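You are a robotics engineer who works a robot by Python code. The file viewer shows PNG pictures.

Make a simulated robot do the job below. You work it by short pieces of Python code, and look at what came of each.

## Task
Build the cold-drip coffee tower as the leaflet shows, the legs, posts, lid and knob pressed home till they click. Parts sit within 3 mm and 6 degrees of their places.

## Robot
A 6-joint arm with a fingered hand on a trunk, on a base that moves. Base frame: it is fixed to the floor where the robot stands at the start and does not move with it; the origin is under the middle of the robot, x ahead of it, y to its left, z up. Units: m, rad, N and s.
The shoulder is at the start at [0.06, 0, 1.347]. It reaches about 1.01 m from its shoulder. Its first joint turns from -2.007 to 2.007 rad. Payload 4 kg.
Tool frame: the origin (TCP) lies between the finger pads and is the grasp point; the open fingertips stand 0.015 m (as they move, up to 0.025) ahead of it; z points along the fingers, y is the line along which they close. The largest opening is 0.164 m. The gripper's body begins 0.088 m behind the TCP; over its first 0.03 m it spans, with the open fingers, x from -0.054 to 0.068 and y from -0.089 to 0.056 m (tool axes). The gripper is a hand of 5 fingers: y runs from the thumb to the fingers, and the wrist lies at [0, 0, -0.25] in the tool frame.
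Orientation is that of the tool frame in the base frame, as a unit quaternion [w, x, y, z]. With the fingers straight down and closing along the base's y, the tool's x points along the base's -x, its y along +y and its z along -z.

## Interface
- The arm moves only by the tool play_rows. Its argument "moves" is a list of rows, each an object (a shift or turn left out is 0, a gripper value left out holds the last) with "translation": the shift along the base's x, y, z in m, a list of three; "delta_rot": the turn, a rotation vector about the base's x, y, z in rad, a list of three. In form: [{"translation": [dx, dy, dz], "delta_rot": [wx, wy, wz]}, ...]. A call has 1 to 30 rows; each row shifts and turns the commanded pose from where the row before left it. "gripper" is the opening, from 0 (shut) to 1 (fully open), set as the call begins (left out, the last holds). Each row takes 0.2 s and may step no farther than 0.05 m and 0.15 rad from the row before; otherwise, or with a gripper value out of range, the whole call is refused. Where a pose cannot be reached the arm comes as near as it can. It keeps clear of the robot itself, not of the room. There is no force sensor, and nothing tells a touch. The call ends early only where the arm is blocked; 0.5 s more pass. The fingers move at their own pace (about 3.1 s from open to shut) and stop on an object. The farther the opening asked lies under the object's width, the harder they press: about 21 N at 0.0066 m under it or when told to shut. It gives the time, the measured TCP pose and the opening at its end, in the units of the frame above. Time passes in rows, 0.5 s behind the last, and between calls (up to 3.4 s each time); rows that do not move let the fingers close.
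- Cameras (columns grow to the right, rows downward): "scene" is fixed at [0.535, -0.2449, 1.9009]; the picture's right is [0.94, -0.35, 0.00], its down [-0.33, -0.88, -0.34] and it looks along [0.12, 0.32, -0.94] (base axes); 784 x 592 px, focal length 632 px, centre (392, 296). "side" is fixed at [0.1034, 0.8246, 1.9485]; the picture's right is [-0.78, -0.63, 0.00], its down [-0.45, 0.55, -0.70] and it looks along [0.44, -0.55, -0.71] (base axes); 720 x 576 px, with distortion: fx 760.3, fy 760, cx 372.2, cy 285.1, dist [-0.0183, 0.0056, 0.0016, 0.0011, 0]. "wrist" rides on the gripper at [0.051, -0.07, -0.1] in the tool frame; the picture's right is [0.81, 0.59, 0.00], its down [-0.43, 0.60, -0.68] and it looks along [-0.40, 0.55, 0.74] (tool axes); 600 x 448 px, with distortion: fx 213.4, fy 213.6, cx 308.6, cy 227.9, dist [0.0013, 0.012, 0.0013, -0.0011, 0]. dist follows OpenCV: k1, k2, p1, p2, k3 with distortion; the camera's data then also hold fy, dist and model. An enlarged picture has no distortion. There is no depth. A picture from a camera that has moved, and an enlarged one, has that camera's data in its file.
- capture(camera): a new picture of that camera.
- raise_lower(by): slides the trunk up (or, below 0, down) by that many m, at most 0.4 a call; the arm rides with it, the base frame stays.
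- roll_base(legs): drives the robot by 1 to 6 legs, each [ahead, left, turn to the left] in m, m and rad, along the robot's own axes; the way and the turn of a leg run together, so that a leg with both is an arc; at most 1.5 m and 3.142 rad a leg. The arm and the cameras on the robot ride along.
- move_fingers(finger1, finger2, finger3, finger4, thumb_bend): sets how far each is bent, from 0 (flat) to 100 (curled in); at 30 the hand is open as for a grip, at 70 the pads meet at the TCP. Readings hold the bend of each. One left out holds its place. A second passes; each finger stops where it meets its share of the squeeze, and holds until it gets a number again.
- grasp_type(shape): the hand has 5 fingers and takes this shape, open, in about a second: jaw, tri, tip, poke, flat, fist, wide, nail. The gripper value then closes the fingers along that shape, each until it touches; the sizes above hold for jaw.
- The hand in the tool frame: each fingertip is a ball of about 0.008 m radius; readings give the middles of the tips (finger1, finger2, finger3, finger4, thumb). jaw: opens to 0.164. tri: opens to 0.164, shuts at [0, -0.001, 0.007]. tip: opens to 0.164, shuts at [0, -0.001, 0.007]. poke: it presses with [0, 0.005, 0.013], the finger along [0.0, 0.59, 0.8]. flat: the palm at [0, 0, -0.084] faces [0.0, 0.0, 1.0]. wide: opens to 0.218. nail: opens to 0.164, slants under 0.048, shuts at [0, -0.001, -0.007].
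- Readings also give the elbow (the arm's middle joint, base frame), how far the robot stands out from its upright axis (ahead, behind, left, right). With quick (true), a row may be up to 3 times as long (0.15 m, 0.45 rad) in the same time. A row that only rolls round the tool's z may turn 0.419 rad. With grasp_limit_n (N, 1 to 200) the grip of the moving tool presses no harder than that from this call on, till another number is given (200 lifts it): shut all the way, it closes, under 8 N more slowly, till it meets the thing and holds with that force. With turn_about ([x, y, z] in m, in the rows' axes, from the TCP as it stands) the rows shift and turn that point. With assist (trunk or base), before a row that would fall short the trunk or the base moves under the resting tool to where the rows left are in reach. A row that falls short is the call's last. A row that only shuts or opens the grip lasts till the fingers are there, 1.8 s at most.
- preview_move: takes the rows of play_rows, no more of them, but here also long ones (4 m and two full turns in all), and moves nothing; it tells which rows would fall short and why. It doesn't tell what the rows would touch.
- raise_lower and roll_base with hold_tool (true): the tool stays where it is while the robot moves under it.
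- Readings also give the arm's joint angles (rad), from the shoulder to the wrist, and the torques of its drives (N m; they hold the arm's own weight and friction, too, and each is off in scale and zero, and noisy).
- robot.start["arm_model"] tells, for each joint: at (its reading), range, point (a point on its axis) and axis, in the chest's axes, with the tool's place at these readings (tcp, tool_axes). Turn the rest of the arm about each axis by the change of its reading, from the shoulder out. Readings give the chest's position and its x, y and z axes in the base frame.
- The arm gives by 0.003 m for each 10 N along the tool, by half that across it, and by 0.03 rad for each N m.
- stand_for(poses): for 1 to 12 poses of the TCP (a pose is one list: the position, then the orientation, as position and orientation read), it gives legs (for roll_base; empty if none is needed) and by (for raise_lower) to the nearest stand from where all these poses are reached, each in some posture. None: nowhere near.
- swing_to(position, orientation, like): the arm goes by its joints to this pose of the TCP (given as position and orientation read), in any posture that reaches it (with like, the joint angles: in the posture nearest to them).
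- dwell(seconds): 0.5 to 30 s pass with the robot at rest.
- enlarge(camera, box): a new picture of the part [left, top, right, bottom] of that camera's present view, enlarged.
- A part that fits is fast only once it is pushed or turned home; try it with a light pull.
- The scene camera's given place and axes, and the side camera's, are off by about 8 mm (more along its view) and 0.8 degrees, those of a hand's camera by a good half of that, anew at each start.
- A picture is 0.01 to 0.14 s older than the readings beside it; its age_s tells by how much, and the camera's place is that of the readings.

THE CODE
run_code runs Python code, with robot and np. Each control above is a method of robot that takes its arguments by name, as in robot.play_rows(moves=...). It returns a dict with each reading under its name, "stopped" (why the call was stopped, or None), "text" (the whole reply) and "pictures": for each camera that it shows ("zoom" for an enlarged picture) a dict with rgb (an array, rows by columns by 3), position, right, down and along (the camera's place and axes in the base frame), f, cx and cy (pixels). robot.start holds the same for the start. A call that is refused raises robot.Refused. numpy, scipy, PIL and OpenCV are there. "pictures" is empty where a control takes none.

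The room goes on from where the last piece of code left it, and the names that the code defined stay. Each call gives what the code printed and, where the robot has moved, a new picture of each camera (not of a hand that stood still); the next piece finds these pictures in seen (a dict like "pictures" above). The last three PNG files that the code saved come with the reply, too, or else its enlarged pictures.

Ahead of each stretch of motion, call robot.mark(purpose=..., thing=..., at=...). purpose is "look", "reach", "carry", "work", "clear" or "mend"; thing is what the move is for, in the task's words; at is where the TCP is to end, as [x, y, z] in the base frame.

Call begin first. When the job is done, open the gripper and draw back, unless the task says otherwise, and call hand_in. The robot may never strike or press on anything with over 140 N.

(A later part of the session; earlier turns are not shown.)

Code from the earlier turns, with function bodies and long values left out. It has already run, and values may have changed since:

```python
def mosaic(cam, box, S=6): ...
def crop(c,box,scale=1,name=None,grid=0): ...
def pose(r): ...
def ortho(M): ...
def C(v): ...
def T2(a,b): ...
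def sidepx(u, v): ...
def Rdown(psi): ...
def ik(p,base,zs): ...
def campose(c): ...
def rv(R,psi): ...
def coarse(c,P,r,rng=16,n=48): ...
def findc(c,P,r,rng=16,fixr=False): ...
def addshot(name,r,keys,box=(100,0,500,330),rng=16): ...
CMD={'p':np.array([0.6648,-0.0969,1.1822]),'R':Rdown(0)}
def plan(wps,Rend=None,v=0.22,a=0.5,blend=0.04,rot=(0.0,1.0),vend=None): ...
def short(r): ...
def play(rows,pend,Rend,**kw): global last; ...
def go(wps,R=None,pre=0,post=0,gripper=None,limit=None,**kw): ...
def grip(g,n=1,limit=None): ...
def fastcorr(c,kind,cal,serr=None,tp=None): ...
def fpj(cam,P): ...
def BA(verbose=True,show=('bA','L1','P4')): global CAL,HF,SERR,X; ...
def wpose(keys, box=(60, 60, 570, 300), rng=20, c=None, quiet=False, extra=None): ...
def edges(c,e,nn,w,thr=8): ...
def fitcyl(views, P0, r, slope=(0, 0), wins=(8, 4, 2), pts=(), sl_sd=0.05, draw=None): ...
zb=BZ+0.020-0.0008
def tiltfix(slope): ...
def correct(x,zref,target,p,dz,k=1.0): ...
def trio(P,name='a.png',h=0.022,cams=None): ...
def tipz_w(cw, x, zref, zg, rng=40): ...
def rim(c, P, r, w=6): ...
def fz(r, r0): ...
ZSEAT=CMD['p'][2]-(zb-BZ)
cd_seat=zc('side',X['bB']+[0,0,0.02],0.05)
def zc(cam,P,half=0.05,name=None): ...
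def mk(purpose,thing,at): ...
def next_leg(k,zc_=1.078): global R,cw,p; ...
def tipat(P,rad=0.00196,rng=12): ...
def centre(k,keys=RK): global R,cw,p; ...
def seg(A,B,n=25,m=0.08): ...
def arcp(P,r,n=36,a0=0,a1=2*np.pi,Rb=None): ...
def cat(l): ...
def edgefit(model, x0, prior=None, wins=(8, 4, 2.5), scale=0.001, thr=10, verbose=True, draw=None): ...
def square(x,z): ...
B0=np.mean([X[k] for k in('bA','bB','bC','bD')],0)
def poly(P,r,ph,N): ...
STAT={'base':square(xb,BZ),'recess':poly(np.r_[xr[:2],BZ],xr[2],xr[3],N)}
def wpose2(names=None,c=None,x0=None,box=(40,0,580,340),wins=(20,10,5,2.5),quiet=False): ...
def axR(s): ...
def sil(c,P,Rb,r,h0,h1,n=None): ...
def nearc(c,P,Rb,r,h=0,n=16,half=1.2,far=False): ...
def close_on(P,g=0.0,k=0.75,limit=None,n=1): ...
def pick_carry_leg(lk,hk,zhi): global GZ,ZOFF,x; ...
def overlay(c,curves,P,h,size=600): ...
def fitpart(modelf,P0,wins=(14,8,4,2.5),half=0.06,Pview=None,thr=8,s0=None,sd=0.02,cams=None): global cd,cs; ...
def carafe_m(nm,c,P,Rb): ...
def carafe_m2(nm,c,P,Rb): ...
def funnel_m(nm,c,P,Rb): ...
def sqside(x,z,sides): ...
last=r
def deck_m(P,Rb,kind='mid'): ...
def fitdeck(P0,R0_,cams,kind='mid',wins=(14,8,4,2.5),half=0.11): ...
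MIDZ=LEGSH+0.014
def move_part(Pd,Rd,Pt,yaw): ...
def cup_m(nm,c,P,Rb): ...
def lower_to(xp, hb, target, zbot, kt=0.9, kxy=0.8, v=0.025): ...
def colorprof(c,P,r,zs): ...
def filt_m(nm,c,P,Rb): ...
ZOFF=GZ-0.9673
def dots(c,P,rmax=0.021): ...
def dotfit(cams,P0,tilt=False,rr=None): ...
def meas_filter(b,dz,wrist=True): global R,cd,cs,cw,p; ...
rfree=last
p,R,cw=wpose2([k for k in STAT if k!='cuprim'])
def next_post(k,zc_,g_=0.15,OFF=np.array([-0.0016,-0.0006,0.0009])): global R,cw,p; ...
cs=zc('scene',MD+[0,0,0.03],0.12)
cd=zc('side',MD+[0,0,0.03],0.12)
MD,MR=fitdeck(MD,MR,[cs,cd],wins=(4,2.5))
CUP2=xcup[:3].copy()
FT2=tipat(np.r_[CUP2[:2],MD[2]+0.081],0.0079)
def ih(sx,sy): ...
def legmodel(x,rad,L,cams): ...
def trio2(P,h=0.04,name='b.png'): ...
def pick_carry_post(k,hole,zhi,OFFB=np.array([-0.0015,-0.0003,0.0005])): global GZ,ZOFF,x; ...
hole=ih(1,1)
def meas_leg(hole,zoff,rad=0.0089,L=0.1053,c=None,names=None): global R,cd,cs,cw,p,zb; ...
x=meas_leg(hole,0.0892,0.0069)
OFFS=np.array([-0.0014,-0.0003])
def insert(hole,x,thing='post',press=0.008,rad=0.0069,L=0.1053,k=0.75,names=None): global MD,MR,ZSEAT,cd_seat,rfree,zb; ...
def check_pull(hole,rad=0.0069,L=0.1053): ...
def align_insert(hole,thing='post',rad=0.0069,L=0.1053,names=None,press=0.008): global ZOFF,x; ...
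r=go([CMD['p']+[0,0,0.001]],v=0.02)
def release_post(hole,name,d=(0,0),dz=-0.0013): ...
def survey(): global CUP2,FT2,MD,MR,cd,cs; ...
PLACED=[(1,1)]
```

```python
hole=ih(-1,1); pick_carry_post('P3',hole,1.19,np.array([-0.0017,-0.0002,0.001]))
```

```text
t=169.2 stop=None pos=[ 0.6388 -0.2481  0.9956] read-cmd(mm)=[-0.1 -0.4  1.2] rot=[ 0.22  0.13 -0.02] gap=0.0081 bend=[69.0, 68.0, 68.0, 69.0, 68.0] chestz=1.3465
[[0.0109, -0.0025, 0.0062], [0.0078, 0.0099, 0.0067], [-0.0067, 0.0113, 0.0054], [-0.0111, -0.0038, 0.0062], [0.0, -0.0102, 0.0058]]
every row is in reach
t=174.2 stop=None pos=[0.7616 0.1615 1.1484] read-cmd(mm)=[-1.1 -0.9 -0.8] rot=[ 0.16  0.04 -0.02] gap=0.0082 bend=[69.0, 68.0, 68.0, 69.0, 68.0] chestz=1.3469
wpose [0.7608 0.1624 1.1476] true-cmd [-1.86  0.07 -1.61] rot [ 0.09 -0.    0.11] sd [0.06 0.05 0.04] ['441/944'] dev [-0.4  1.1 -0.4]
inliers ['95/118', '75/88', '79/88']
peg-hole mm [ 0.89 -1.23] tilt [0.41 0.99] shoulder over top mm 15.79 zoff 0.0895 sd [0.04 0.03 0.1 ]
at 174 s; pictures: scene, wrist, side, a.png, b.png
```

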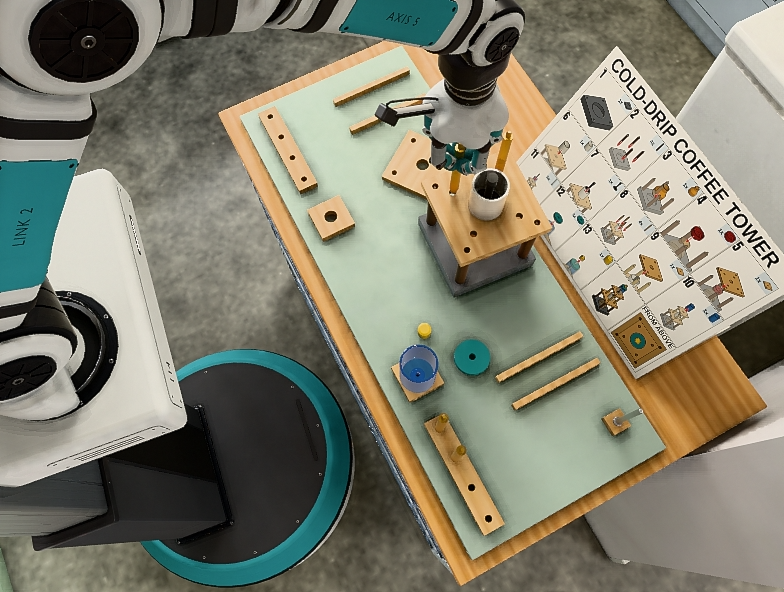

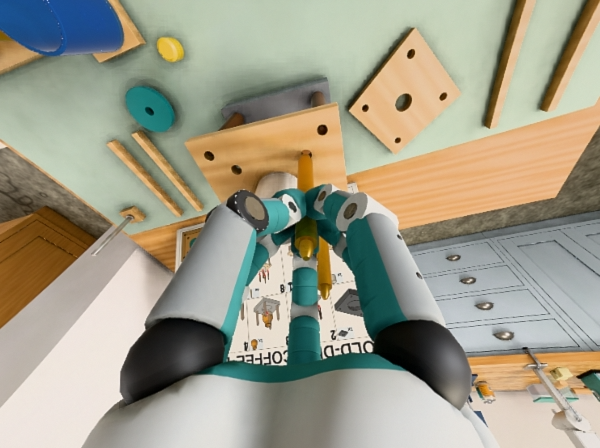

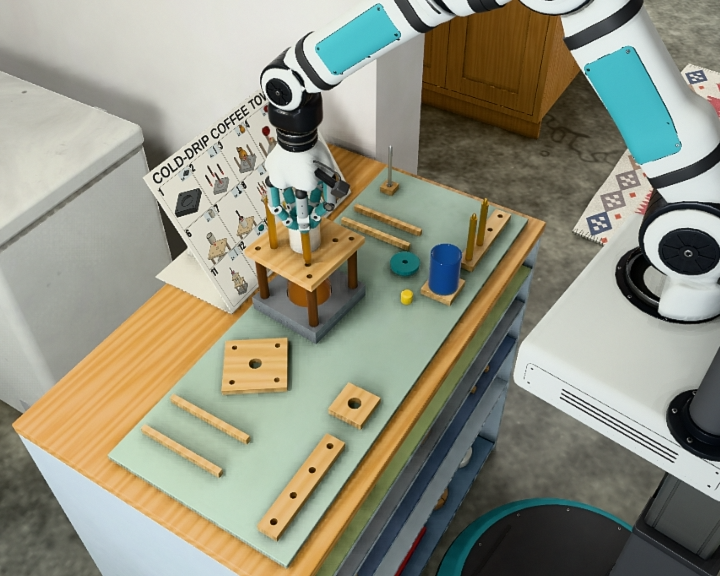

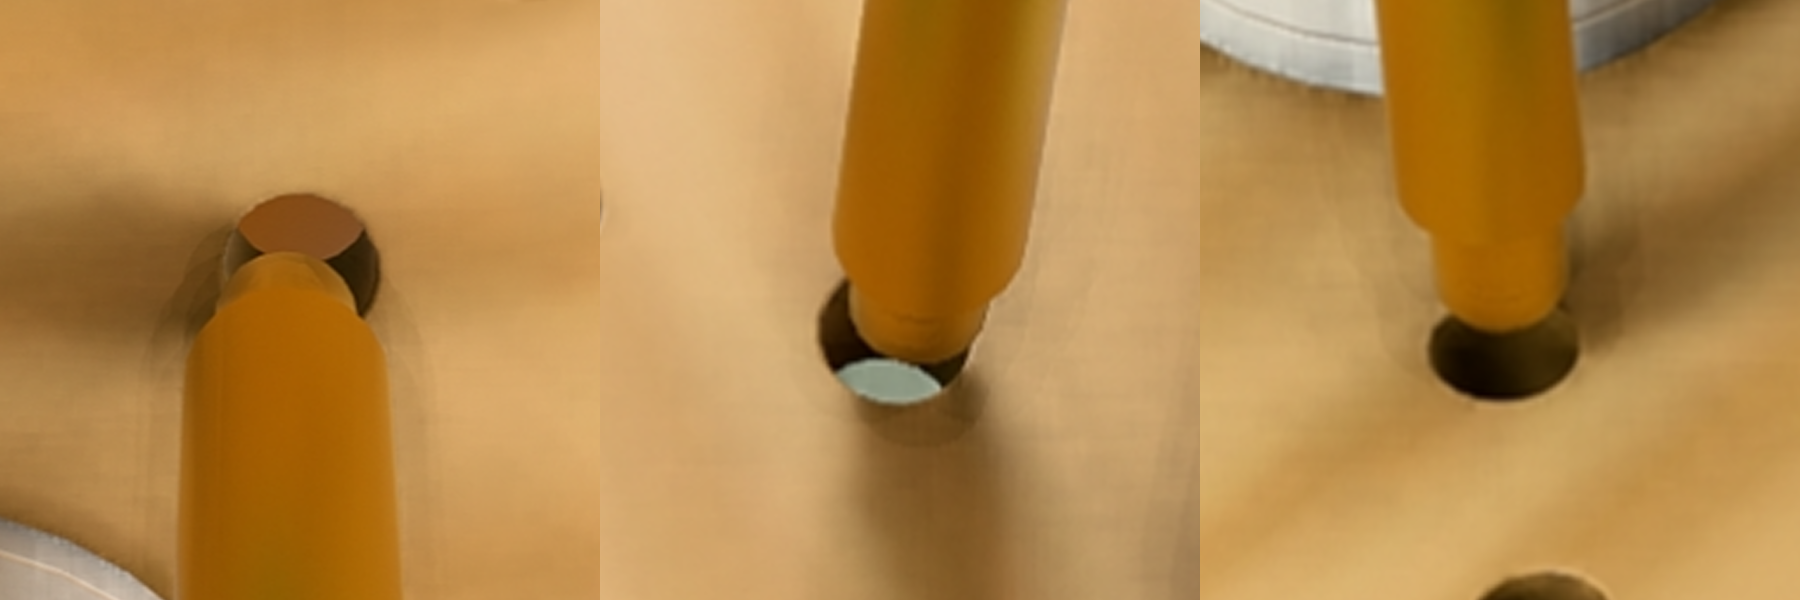

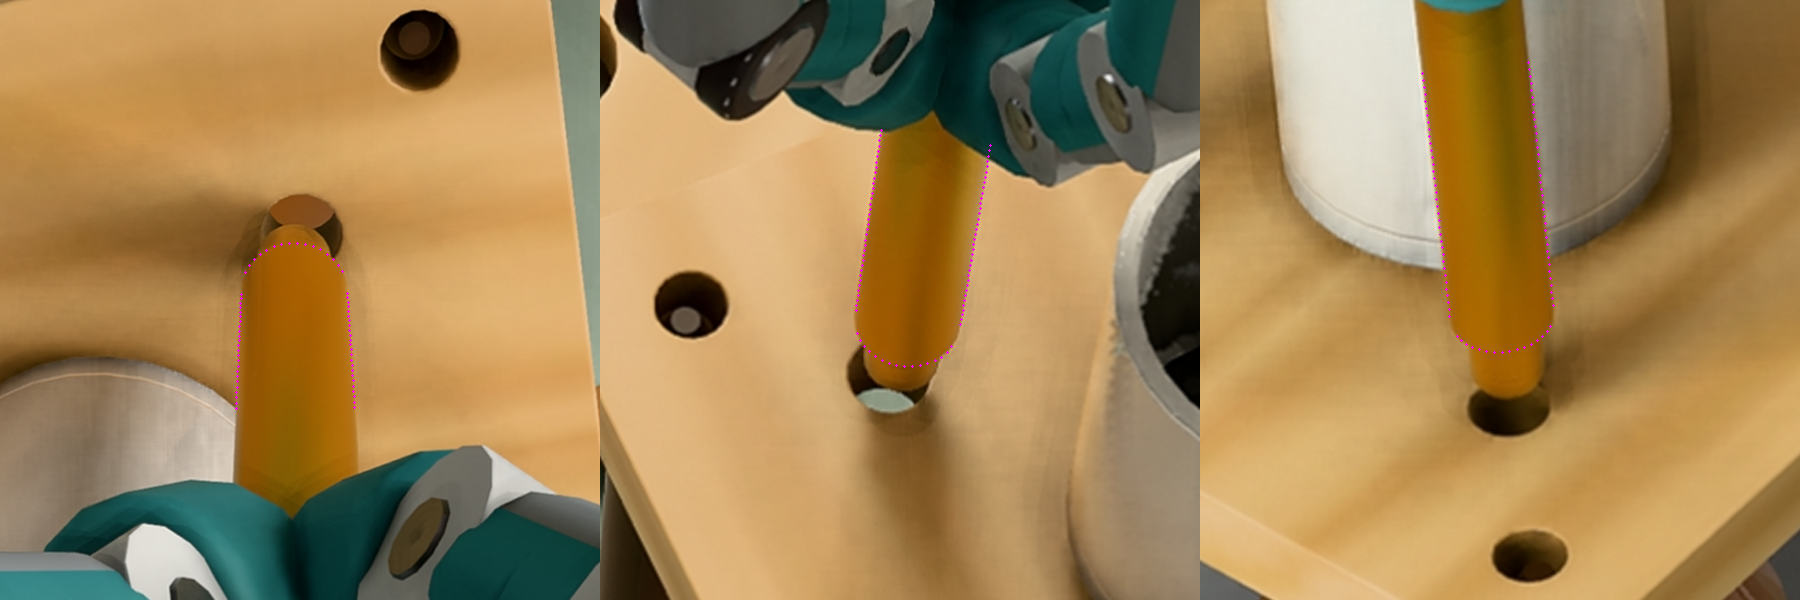

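```python
def insert(hole,x,thing='post',press=0.008,rad=0.0069,L=0.1053,k=0.75,names=None):
    global rfree,ZSEAT,cd_seat,zb,MD,MR
    mk('work',thing,np.r_[hole[:2],hole[2]+ZOFF])
    rfree=last; ZSEAT=CMD['p'][2]-(zb-hole[2]); d=(hole[:2]-x[:2])*k; c0=CMD['p'].copy()
    r=go([c0+np.r_[d,-0.0008],c0+np.r_[d,-0.008]],v=0.015,blend=0.0005); F=fz(r,rfree); print('entry N',F)
    if F[0]>4.5: print('does not enter'); return False
    r=go([np.r_[CMD['p'][:2],ZSEAT-press]],v=0.025,post=1); F=fz(r,rfree); print('press N',F)
    cs_=zc('scene',MD+[0,0,0.03],0.12); cd_=zc('side',MD+[0,0,0.03],0.12)
    MD,MR=fitdeck(MD,MR,[cs_,cd_],wins=(4,2.5)); STAT['middeck']=deck_m(MD,MR)
    up=float(np.clip(F[0]/2.3+2.4,8.5,11.0))*1e-3; print('up',up)
    r=go([CMD['p']+[0,0,up]],v=0.025); F=fz(r,rfree); print('pull N',F)
    check_pull(hole,rad,L); return True
align_insert(hole)
```

```text
t=174.7 stop=None pos=[0.761  0.1611 1.1462] read-cmd(mm)=[-0.  -1.5 -0.7] rot=[-0.12  0.33  0.17] gap=0.0082 bend=[69.0, 68.0, 68.0, 69.0, 68.0] chestz=1.3469
wpose [0.7598 0.1619 1.1463] true-cmd [-1.25 -0.68 -0.66] rot [-0.07  0.17  0.12] sd [0.06 0.05 0.05] ['443/944'] dev [-0.7  0.6 -0.3]
inliers ['89/118', '75/88', '73/88']
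peg-hole mm [ 0.31 -0.92] tilt [0.2  0.49] shoulder over top mm 14.44 zoff 0.0896 sd [0.05 0.03 0.14]
t=175.6 stop=None pos=[0.7603 0.1631 1.1386] read-cmd(mm)=[-0.5 -0.1 -0.3] rot=[-0.09  0.17  0.17] gap=0.0082 bend=[69.0, 68.0, 68.0, 69.0, 68.0] chestz=1.3469
entry N [1.  0.4]
t=176.8 stop=None pos=[0.7597 0.163  1.1309] read-cmd(mm)=[-1.1 -0.2  6.4] rot=[-0.02 -0.14  0.08] gap=0.0082 bend=[69.0, 69.0, 68.0, 69.0, 68.0] chestz=1.3474
press N [17.9 11.6]
inliers ['149/240', '117/240']
deck [0.8003 0.126  1.0422] yaw 2.38 normal tilt [-0.   -0.01] sd [0.04 0.04 0.06]
up 0.010182608695652174
t=177.8 stop=None pos=[0.7601 0.163  1.1328] read-cmd(mm)=[-0.7 -0.2 -1.9] rot=[0.07 0.21 0.08] gap=0.0083 bend=[69.0, 68.0, 68.0, 69.0, 68.0] chestz=1.3466
pull N [-4.7 -3. ]
inliers ['147/240', '118/240']
deck [0.7994 0.1266 1.0437] yaw 2.4 normal tilt [1.14 0.14] sd [0.04 0.04 0.06]
deck rose at the hole by mm 2.17
wpose [0.7598 0.1631 1.1342] true-cmd [-1.   -0.17 -0.45] rot [0.02 0.17 0.13] sd [0.06 0.06 0.05] ['400/944'] dev [ 0.1 -0.1  0.4]
inliers ['99/118', '75/88', '87/88']
peg-hole mm [-0.03 -0.06] tilt [1.02 0.25] shoulder over top mm 0.06 zoff 0.0897 sd [0.03 0.03 0.07]
at 178 s; pictures: scene, wrist, side, a.png
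```

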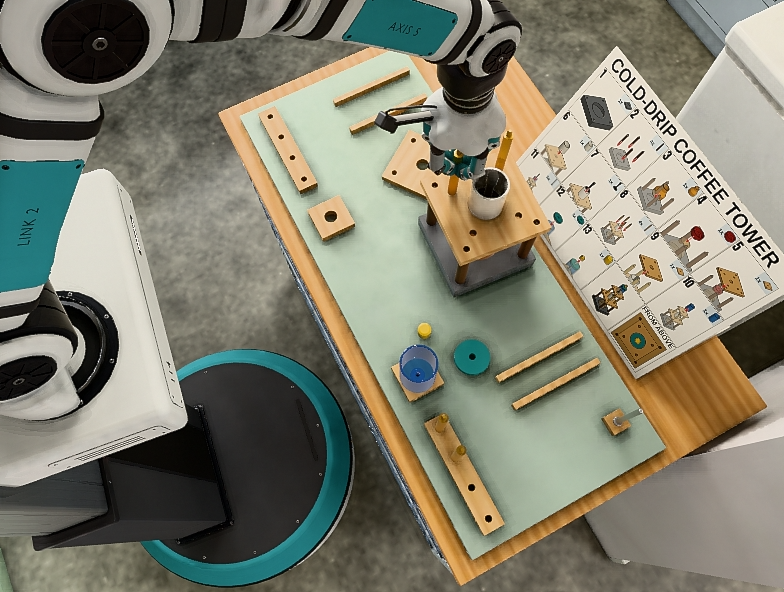

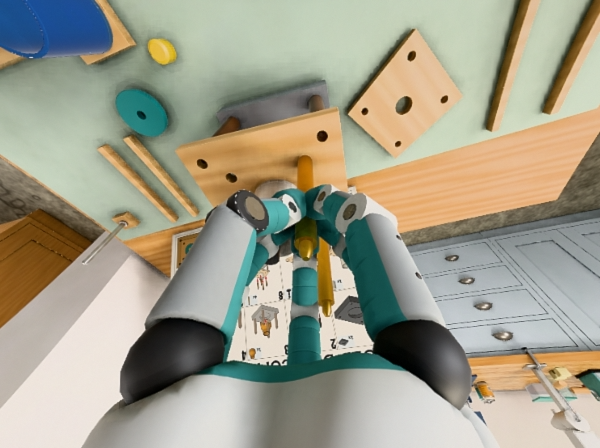

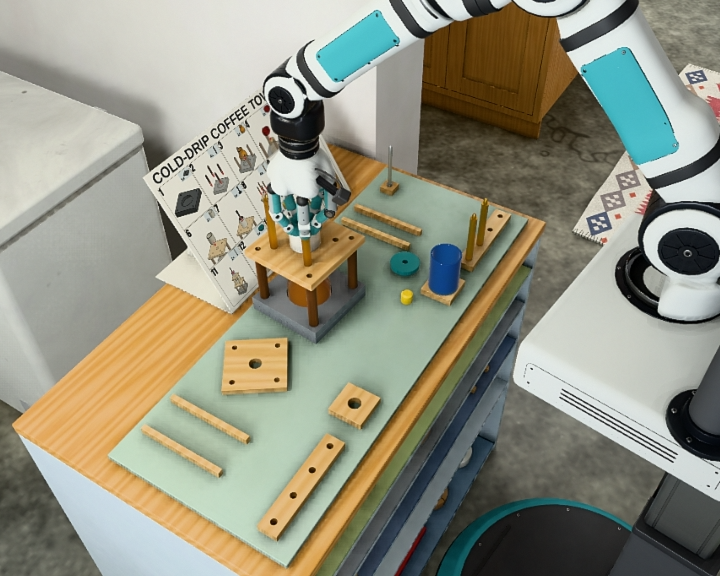

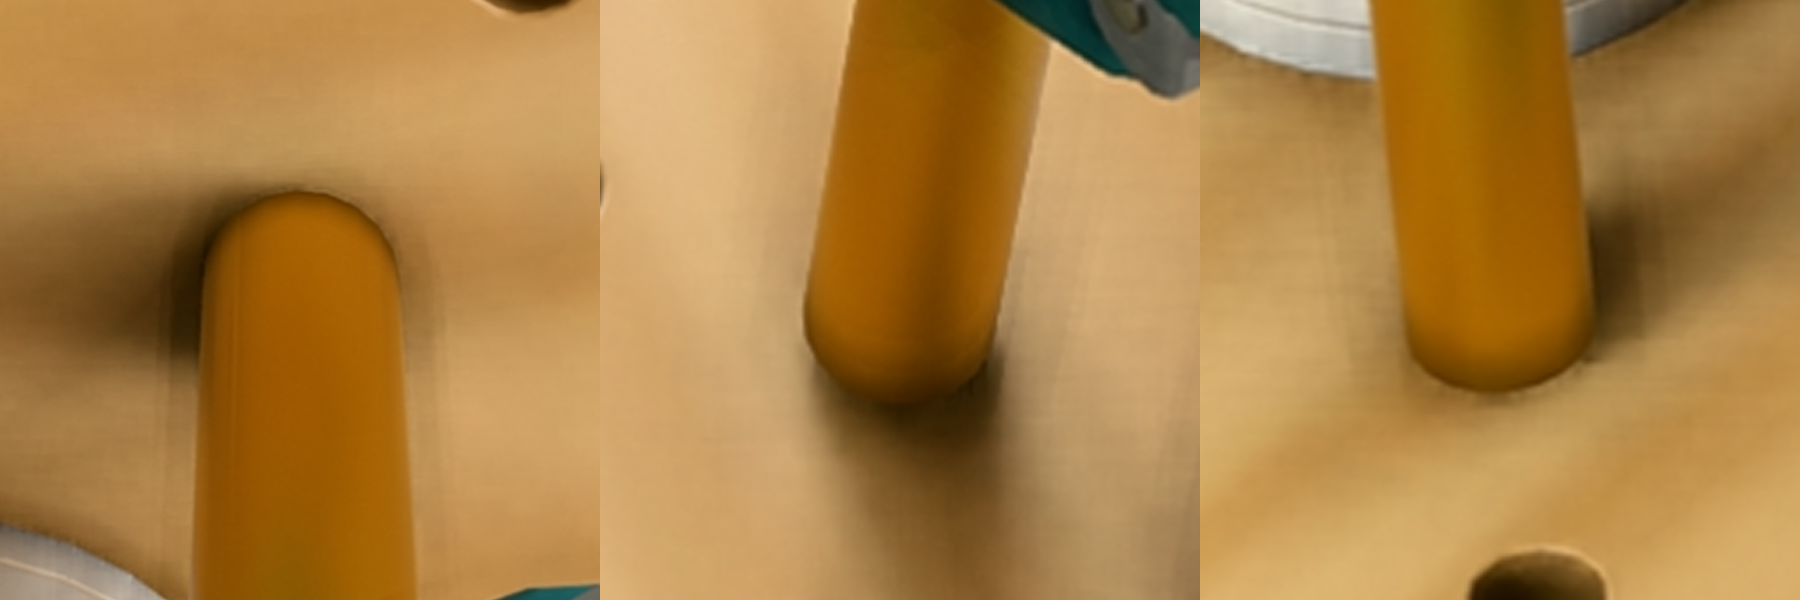

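```python
import inspect
release_post(hole,'A',(0,-0.0004),dz=-0.0033)
PLACED.append((-1,1))
next_post('P2',1.19)
survey()
mosaic([cs,cd],'b.png') if False else None
```

```text
t=178.6 stop=None pos=[0.7596 0.1634 1.1323] read-cmd(mm)=[-1.2  0.6  0.9] rot=[0.13 0.3  0.08] gap=0.0082 bend=[69.0, 68.0, 68.0, 69.0, 68.0] chestz=1.3474
t=180.0 stop=None pos=[0.7601 0.1622 1.1326] read-cmd(mm)=[-0.7 -0.6  1.2] rot=[0.07 0.21 0.24] gap=0.0333 bend=[62.0, 62.0, 62.0, 62.0, 62.0] chestz=1.3474
t=184.4 stop=None pos=[ 0.6326 -0.1969  0.9946] read-cmd(mm)=[-0.3  0.6  0.2] rot=[0.32 0.07 0.08] gap=0.0326 bend=[62.0, 62.0, 62.0, 62.0, 62.0] chestz=1.3465
wpose [ 0.6319 -0.1974  0.9959] true-cmd [-1.    0.1   1.52] rot [0.37 0.18 0.12] sd [0.12 0.05 0.11] ['102/944'] dev [ 0.4 -0.6  0.3]
post - grip centre mm [-0.5999 -0.6981]
tip check px (array([0.1, 0.2]), np.float64(1.98))
inliers ['153/240', '123/240']
deck [0.7999 0.1267 1.0422] yaw 2.63 normal tilt [ 0.04 -0.02] sd [0.04 0.04 0.06]
deck - axis [ 0.37  0.96 -0.21]
inliers ['175/190', '145/190']
part [0.7996 0.1259 1.1024] tilt [ 0.03 -0.04] sd [0.05 0.05 0.07] [0.09 0.1 ]
cup - axis [ 0.06  0.17 -0.01]
found [0.799  0.1254 1.1235] diff mm [-0.28  0.66  0.02] miss 0.02
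post (1, 1) found [0.836  0.1662 1.1586] diff mm [-0.08 -0.15  0.04] miss 0.01
post (-1, 1) found [0.7602 0.1627 1.1586] diff mm [-0.03 -0.14  0.01] miss 0.01
at 184 s; pictures: scene, wrist, side, a.png
```

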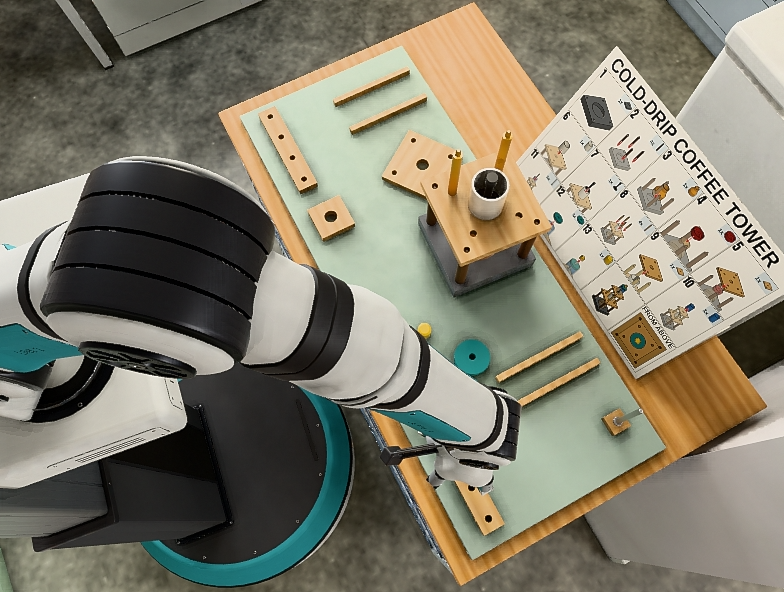

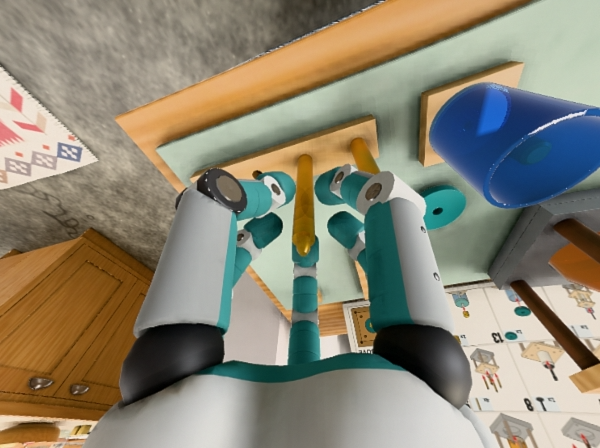

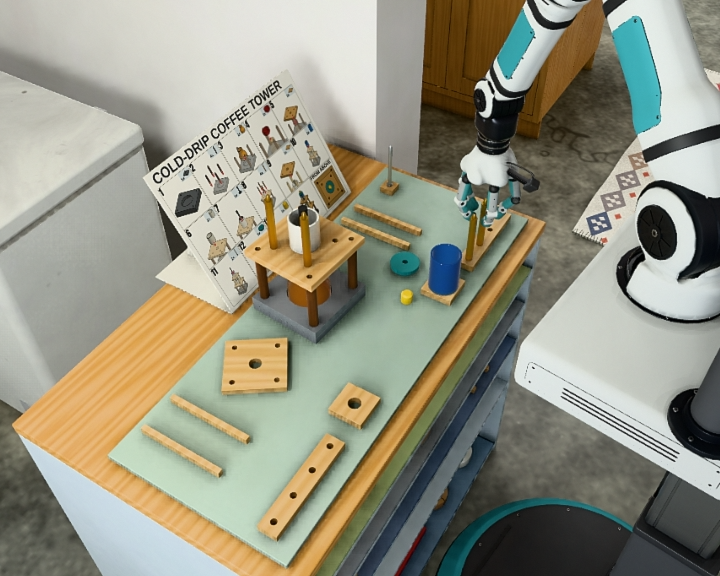

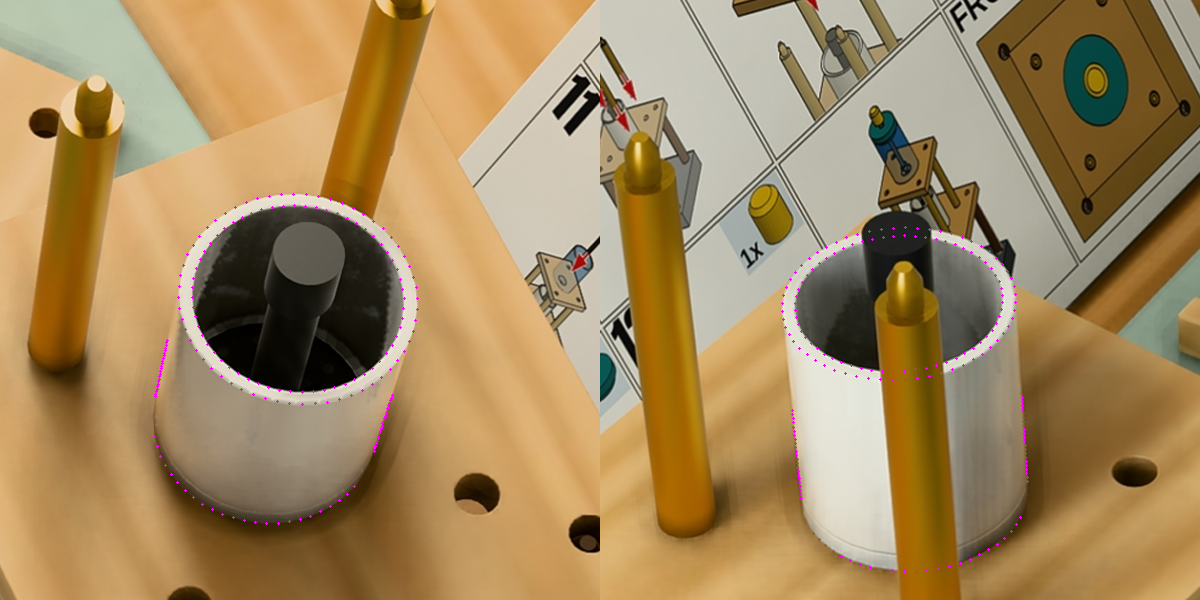

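```python
src=inspect.getsource(insert).replace("np.clip(F[0]/2.3+2.4,8.5,11.0)","np.clip(F[0]/2.3+1.0,8.3,9.6)")
import linecache
def defsrc(src,name):
    fn='<def_%s_%d>'%(name,np.random.randint(1e9)); linecache.cache[fn]=(len(src),None,src.splitlines(True),fn); exec(compile(src,fn,'exec'),globals())
defsrc(src,'insert')
hole=ih(1,-1); print(hole)
pick_carry_post('P2',hole,1.19,np.array([-0.0017,-0.0002,0.001]))
```

```text
[0.8396 0.0904 1.0422]
t=186.4 stop=None pos=[ 0.631  -0.1965  0.9957] read-cmd(mm)=[-1.4  1.5  1.3] rot=[0.38 0.17 0.08] gap=0.0069 bend=[69.0, 68.0, 68.0, 68.0, 69.0] chestz=1.3465
[[0.0106, -0.0029, 0.0059], [0.0073, 0.0098, 0.0074], [-0.0088, 0.0109, 0.0071], [-0.0123, -0.0045, 0.0061], [-0.0006, -0.0111, 0.0073]]
every row is in reach
t=190.7 stop=None pos=[0.8414 0.0898 1.1511] read-cmd(mm)=[-0.3 -0.8  2. ] rot=[0.06 0.1  0.08] gap=0.006 bend=[69.0, 68.0, 67.0, 69.0, 69.0] chestz=1.3467
wpose [0.8407 0.0898 1.1513] true-cmd [-0.99 -0.84  2.2 ] rot [0.08 0.03 0.16] sd [0.03 0.02 0.04] ['302/944'] dev [ 0.1  0.2 -0.4]
inliers ['95/118', '77/88', '39/88']
peg-hole mm [ 1.61 -3.47] tilt [0.66 1.54] shoulder over top mm 19.07 zoff 0.09 sd [0.05 0.03 0.12]
at 191 s; pictures: scene, wrist, side, a.png, b.png
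```

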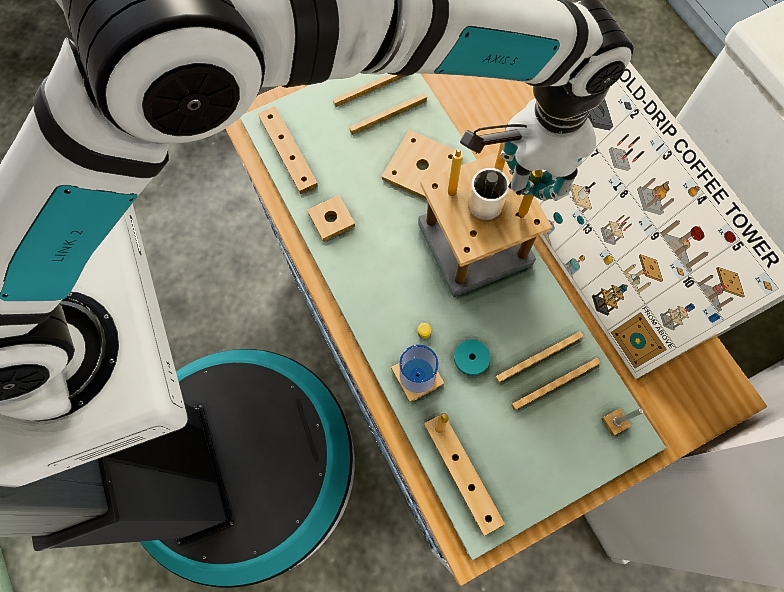

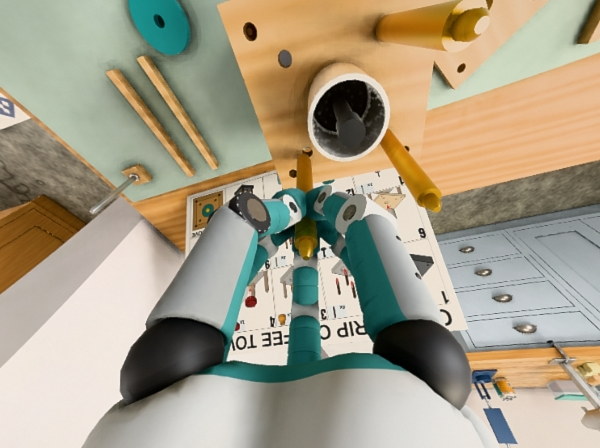

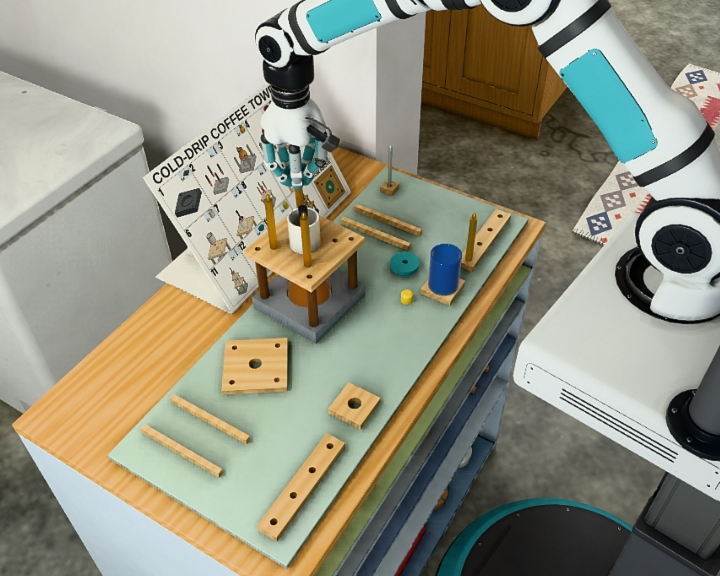

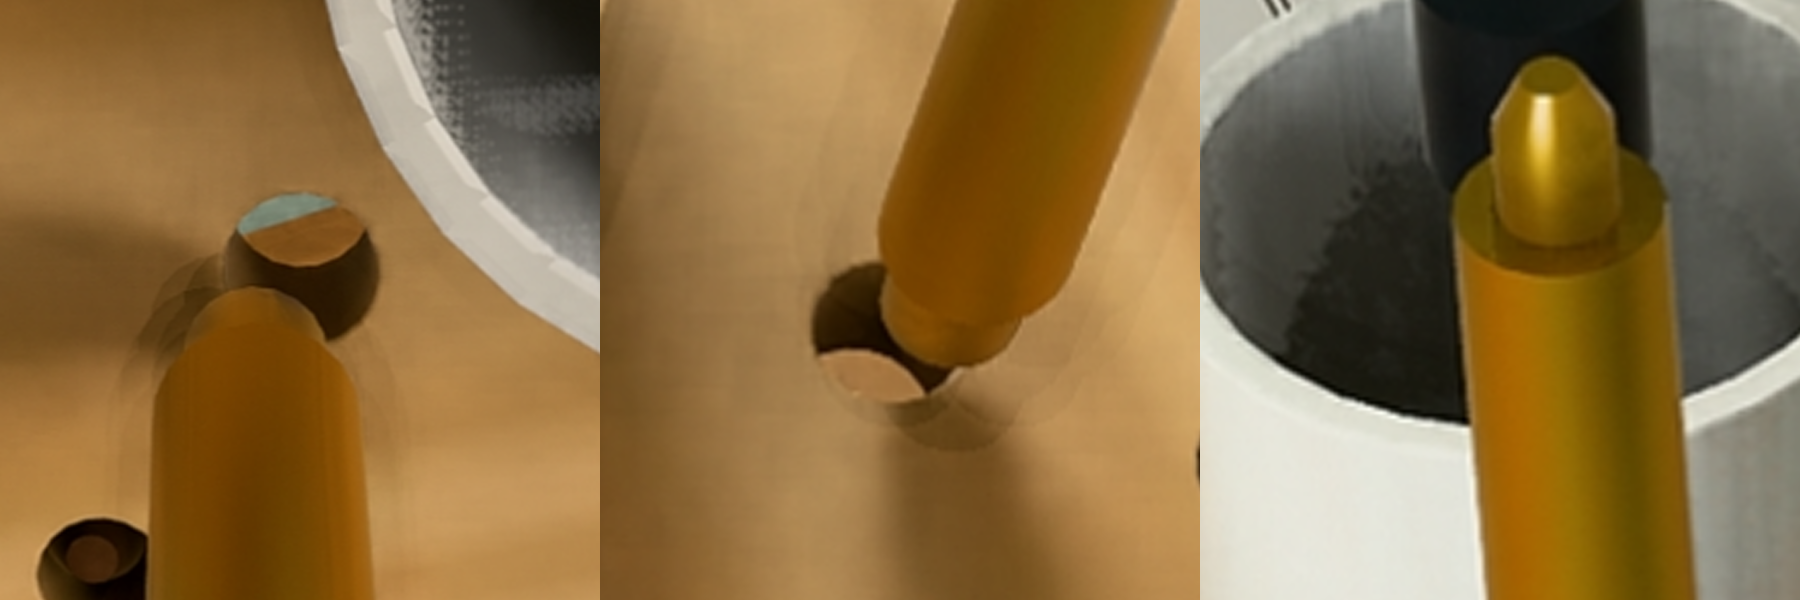

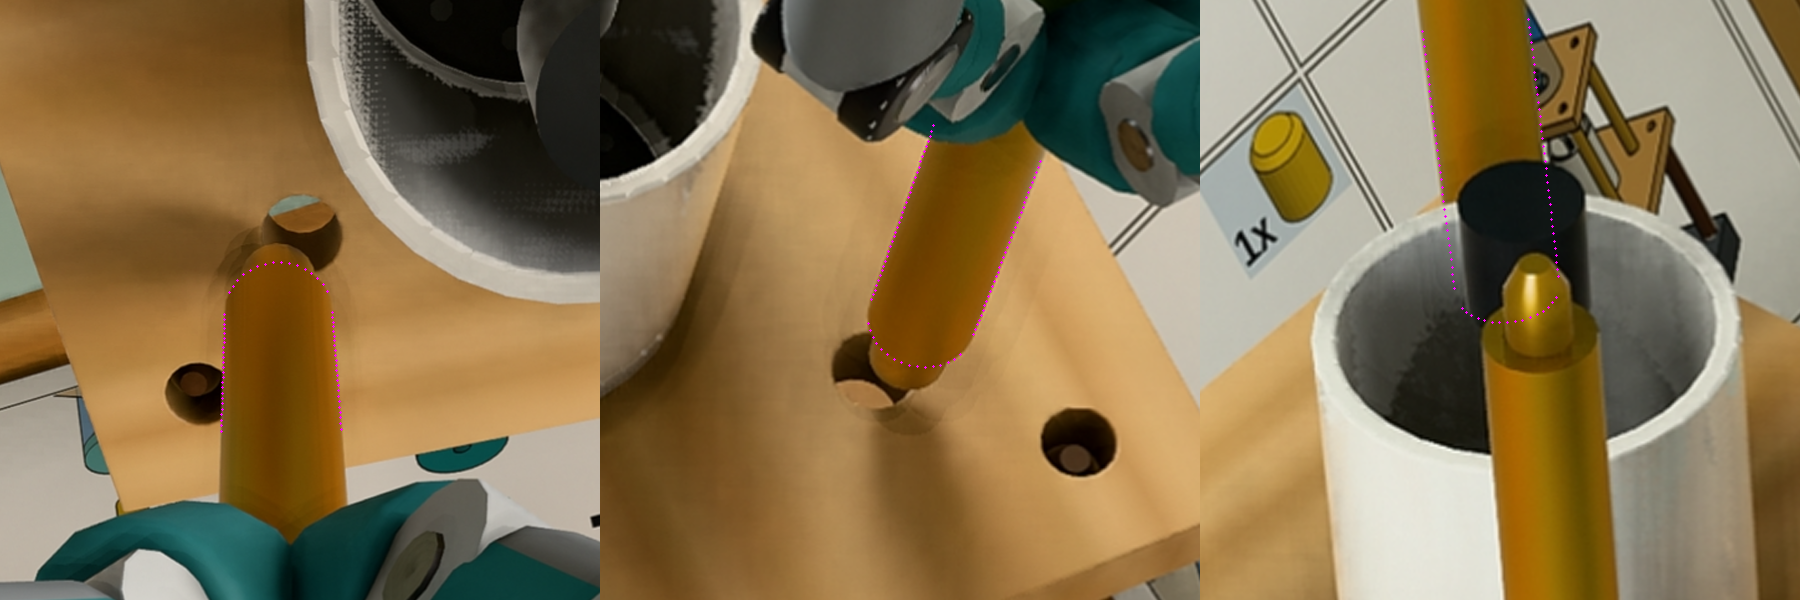

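```python
ok=align_insert(hole); print(ok)
```

```text
t=191.4 stop=None pos=[0.8374 0.0899 1.1461] read-cmd(mm)=[-2.  -2.   2.6] rot=[-0.02  0.2   0.08] gap=0.006 bend=[69.0, 68.0, 67.0, 69.0, 69.0] chestz=1.3467
wpose [0.8372 0.0913 1.1451] true-cmd [-2.23 -0.6   1.6 ] rot [-0.11  0.22  0.16] sd [0.02 0.02 0.03] ['301/944'] dev [ 0.1  1.  -0.9]
inliers ['89/118', '79/88', '25/88']
peg-hole mm [-1.02 -0.48] tilt [0.32 0.68] shoulder over top mm 12.69 zoff 0.0903 sd [0.06 0.03 0.17]
t=192.4 stop=None pos=[0.8395 0.0914 1.1342] read-cmd(mm)=[-0.7 -0.9 -1.3] rot=[-0.12  0.26  0.08] gap=0.006 bend=[69.0, 68.0, 67.0, 68.0, 69.0] chestz=1.3467
entry N [0.2 0.3]
t=193.5 stop=None pos=[0.8399 0.091  1.1305] read-cmd(mm)=[-0.3 -1.3  7.7] rot=[-0.11 -0.15  0.07] gap=0.0064 bend=[69.0, 68.0, 67.0, 69.0, 69.0] chestz=1.3466
press N [21.  14.2]
inliers ['116/240', '123/240']
deck [0.8001 0.1267 1.0422] yaw 2.7 normal tilt [ 0.06 -0.02] sd [0.04 0.04 0.06]
up 0.0096
t=194.6 stop=None pos=[0.8391 0.0899 1.1311] read-cmd(mm)=[-1.1 -2.4 -1.3] rot=[-0.12  0.26  0.24] gap=0.0064 bend=[69.0, 68.0, 67.0, 68.0, 69.0] chestz=1.3477
pull N [-0.2 -2.4]
inliers ['117/240', '122/240']
deck [0.8    0.1268 1.0422] yaw 2.69 normal tilt [0.05 0.04] sd [0.04 0.04 0.07]
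deck rose at the hole by mm 0.09
wpose [0.8386 0.0915 1.1323] true-cmd [-1.59 -0.73 -0.1 ] rot [-0.11  0.2   0.16] sd [0.02 0.03 0.04] ['255/944'] dev [-0.2  0.7 -0. ]
code34:19: RuntimeWarning: invalid value encountered in sqrt
  return cat([(A+r*(v*r/d+s*nn*np.sqrt(1-(r/d)**2)),np.tile(ax,(n,1))) for s in(1,-1)])
inliers ['100/118', '73/88', '11/88']
peg-hole mm [ 0.21 -0.19] tilt [0.3  0.45] shoulder over top mm 0.24 zoff 0.0898 sd [0.05 0.03 0.11]
True
at 195 s; pictures: scene, wrist, side, a.png
```

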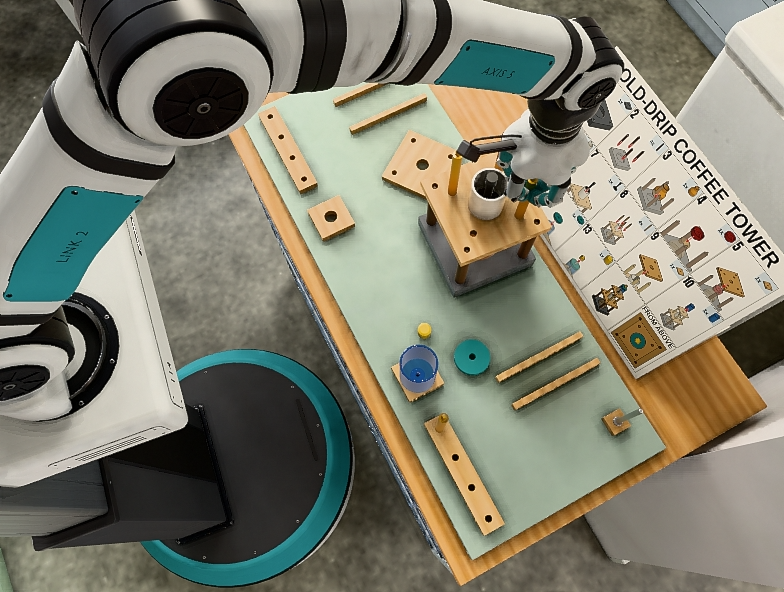

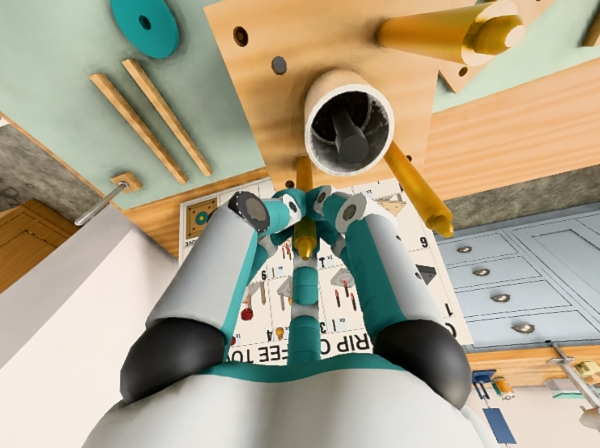

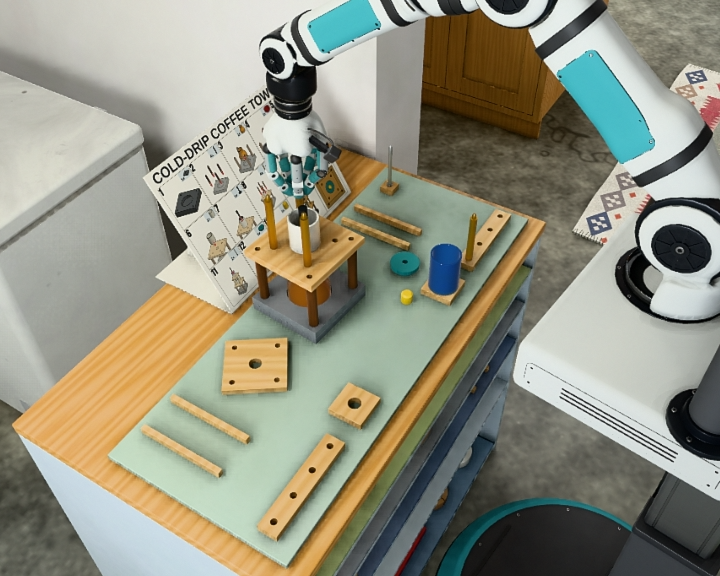

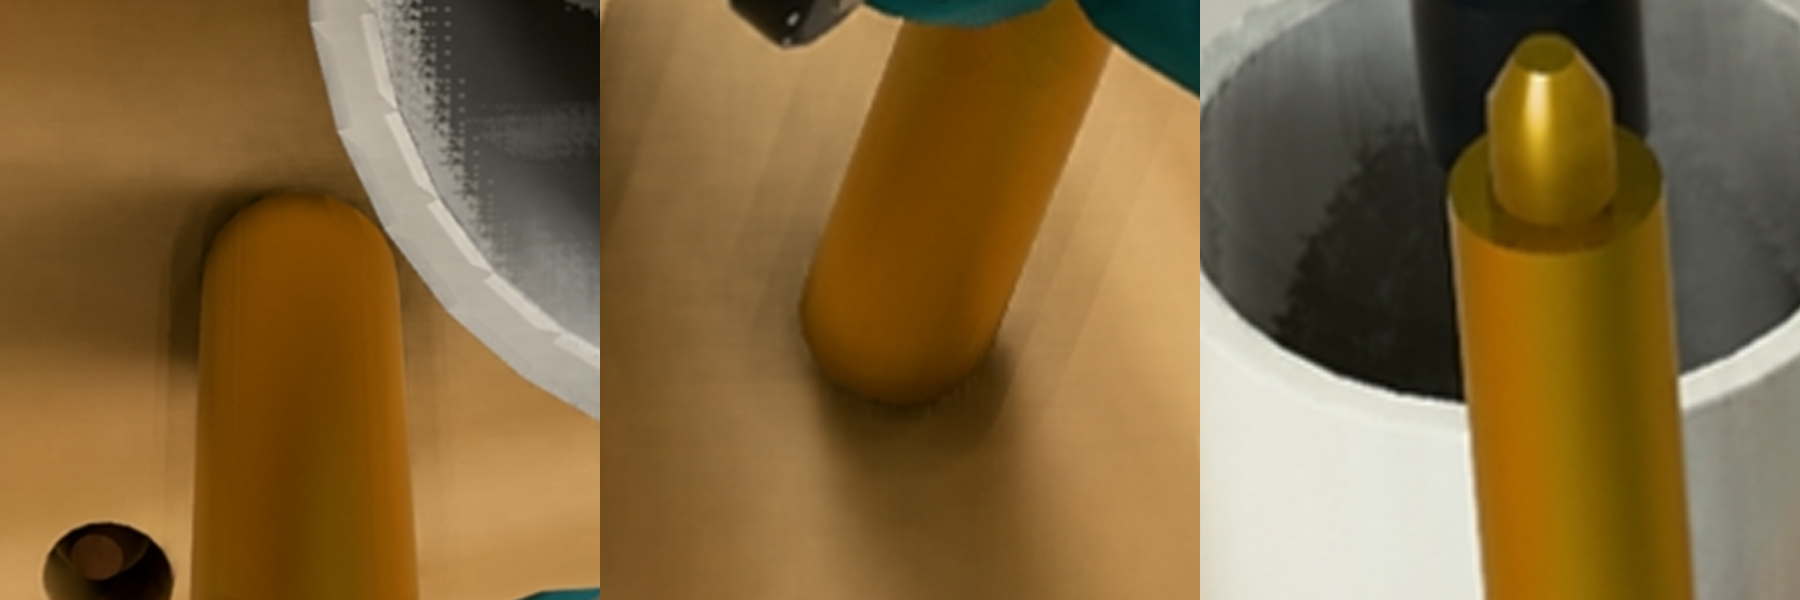

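```python
r=go([CMD['p']+[0,0,0.0016]],v=0.01); print('pull N',fz(r,rfree)); check_pull(hole)
```

```text
t=195.1 stop=None pos=[0.8386 0.0911 1.134 ] read-cmd(mm)=[-1.6 -1.2 -0. ] rot=[-0.12  0.26  0.24] gap=0.0064 bend=[69.0, 68.0, 67.0, 69.0, 69.0] chestz=1.3478
pull N [-3.1 -1.7]
inliers ['116/240', '122/240']
deck [0.8    0.1268 1.043 ] yaw 2.72 normal tilt [0.06 0.6 ] sd [0.04 0.04 0.07]
deck rose at the hole by mm 1.22
wpose [0.8381 0.0913 1.1333] true-cmd [-2.12 -0.99 -0.69] rot [0.06 0.12 0.18] sd [0.04 0.03 0.05] ['209/944'] dev [ 0.2 -0.1 -1. ]
inliers ['101/118', '70/88', '3/88']
peg-hole mm [-0.15 -0.85] tilt [-0.11  0.78] shoulder over top mm 0.54 zoff 0.0894 sd [0.05 0.03 0.14]
at 195 s; pictures: scene, wrist, side, a.png
```

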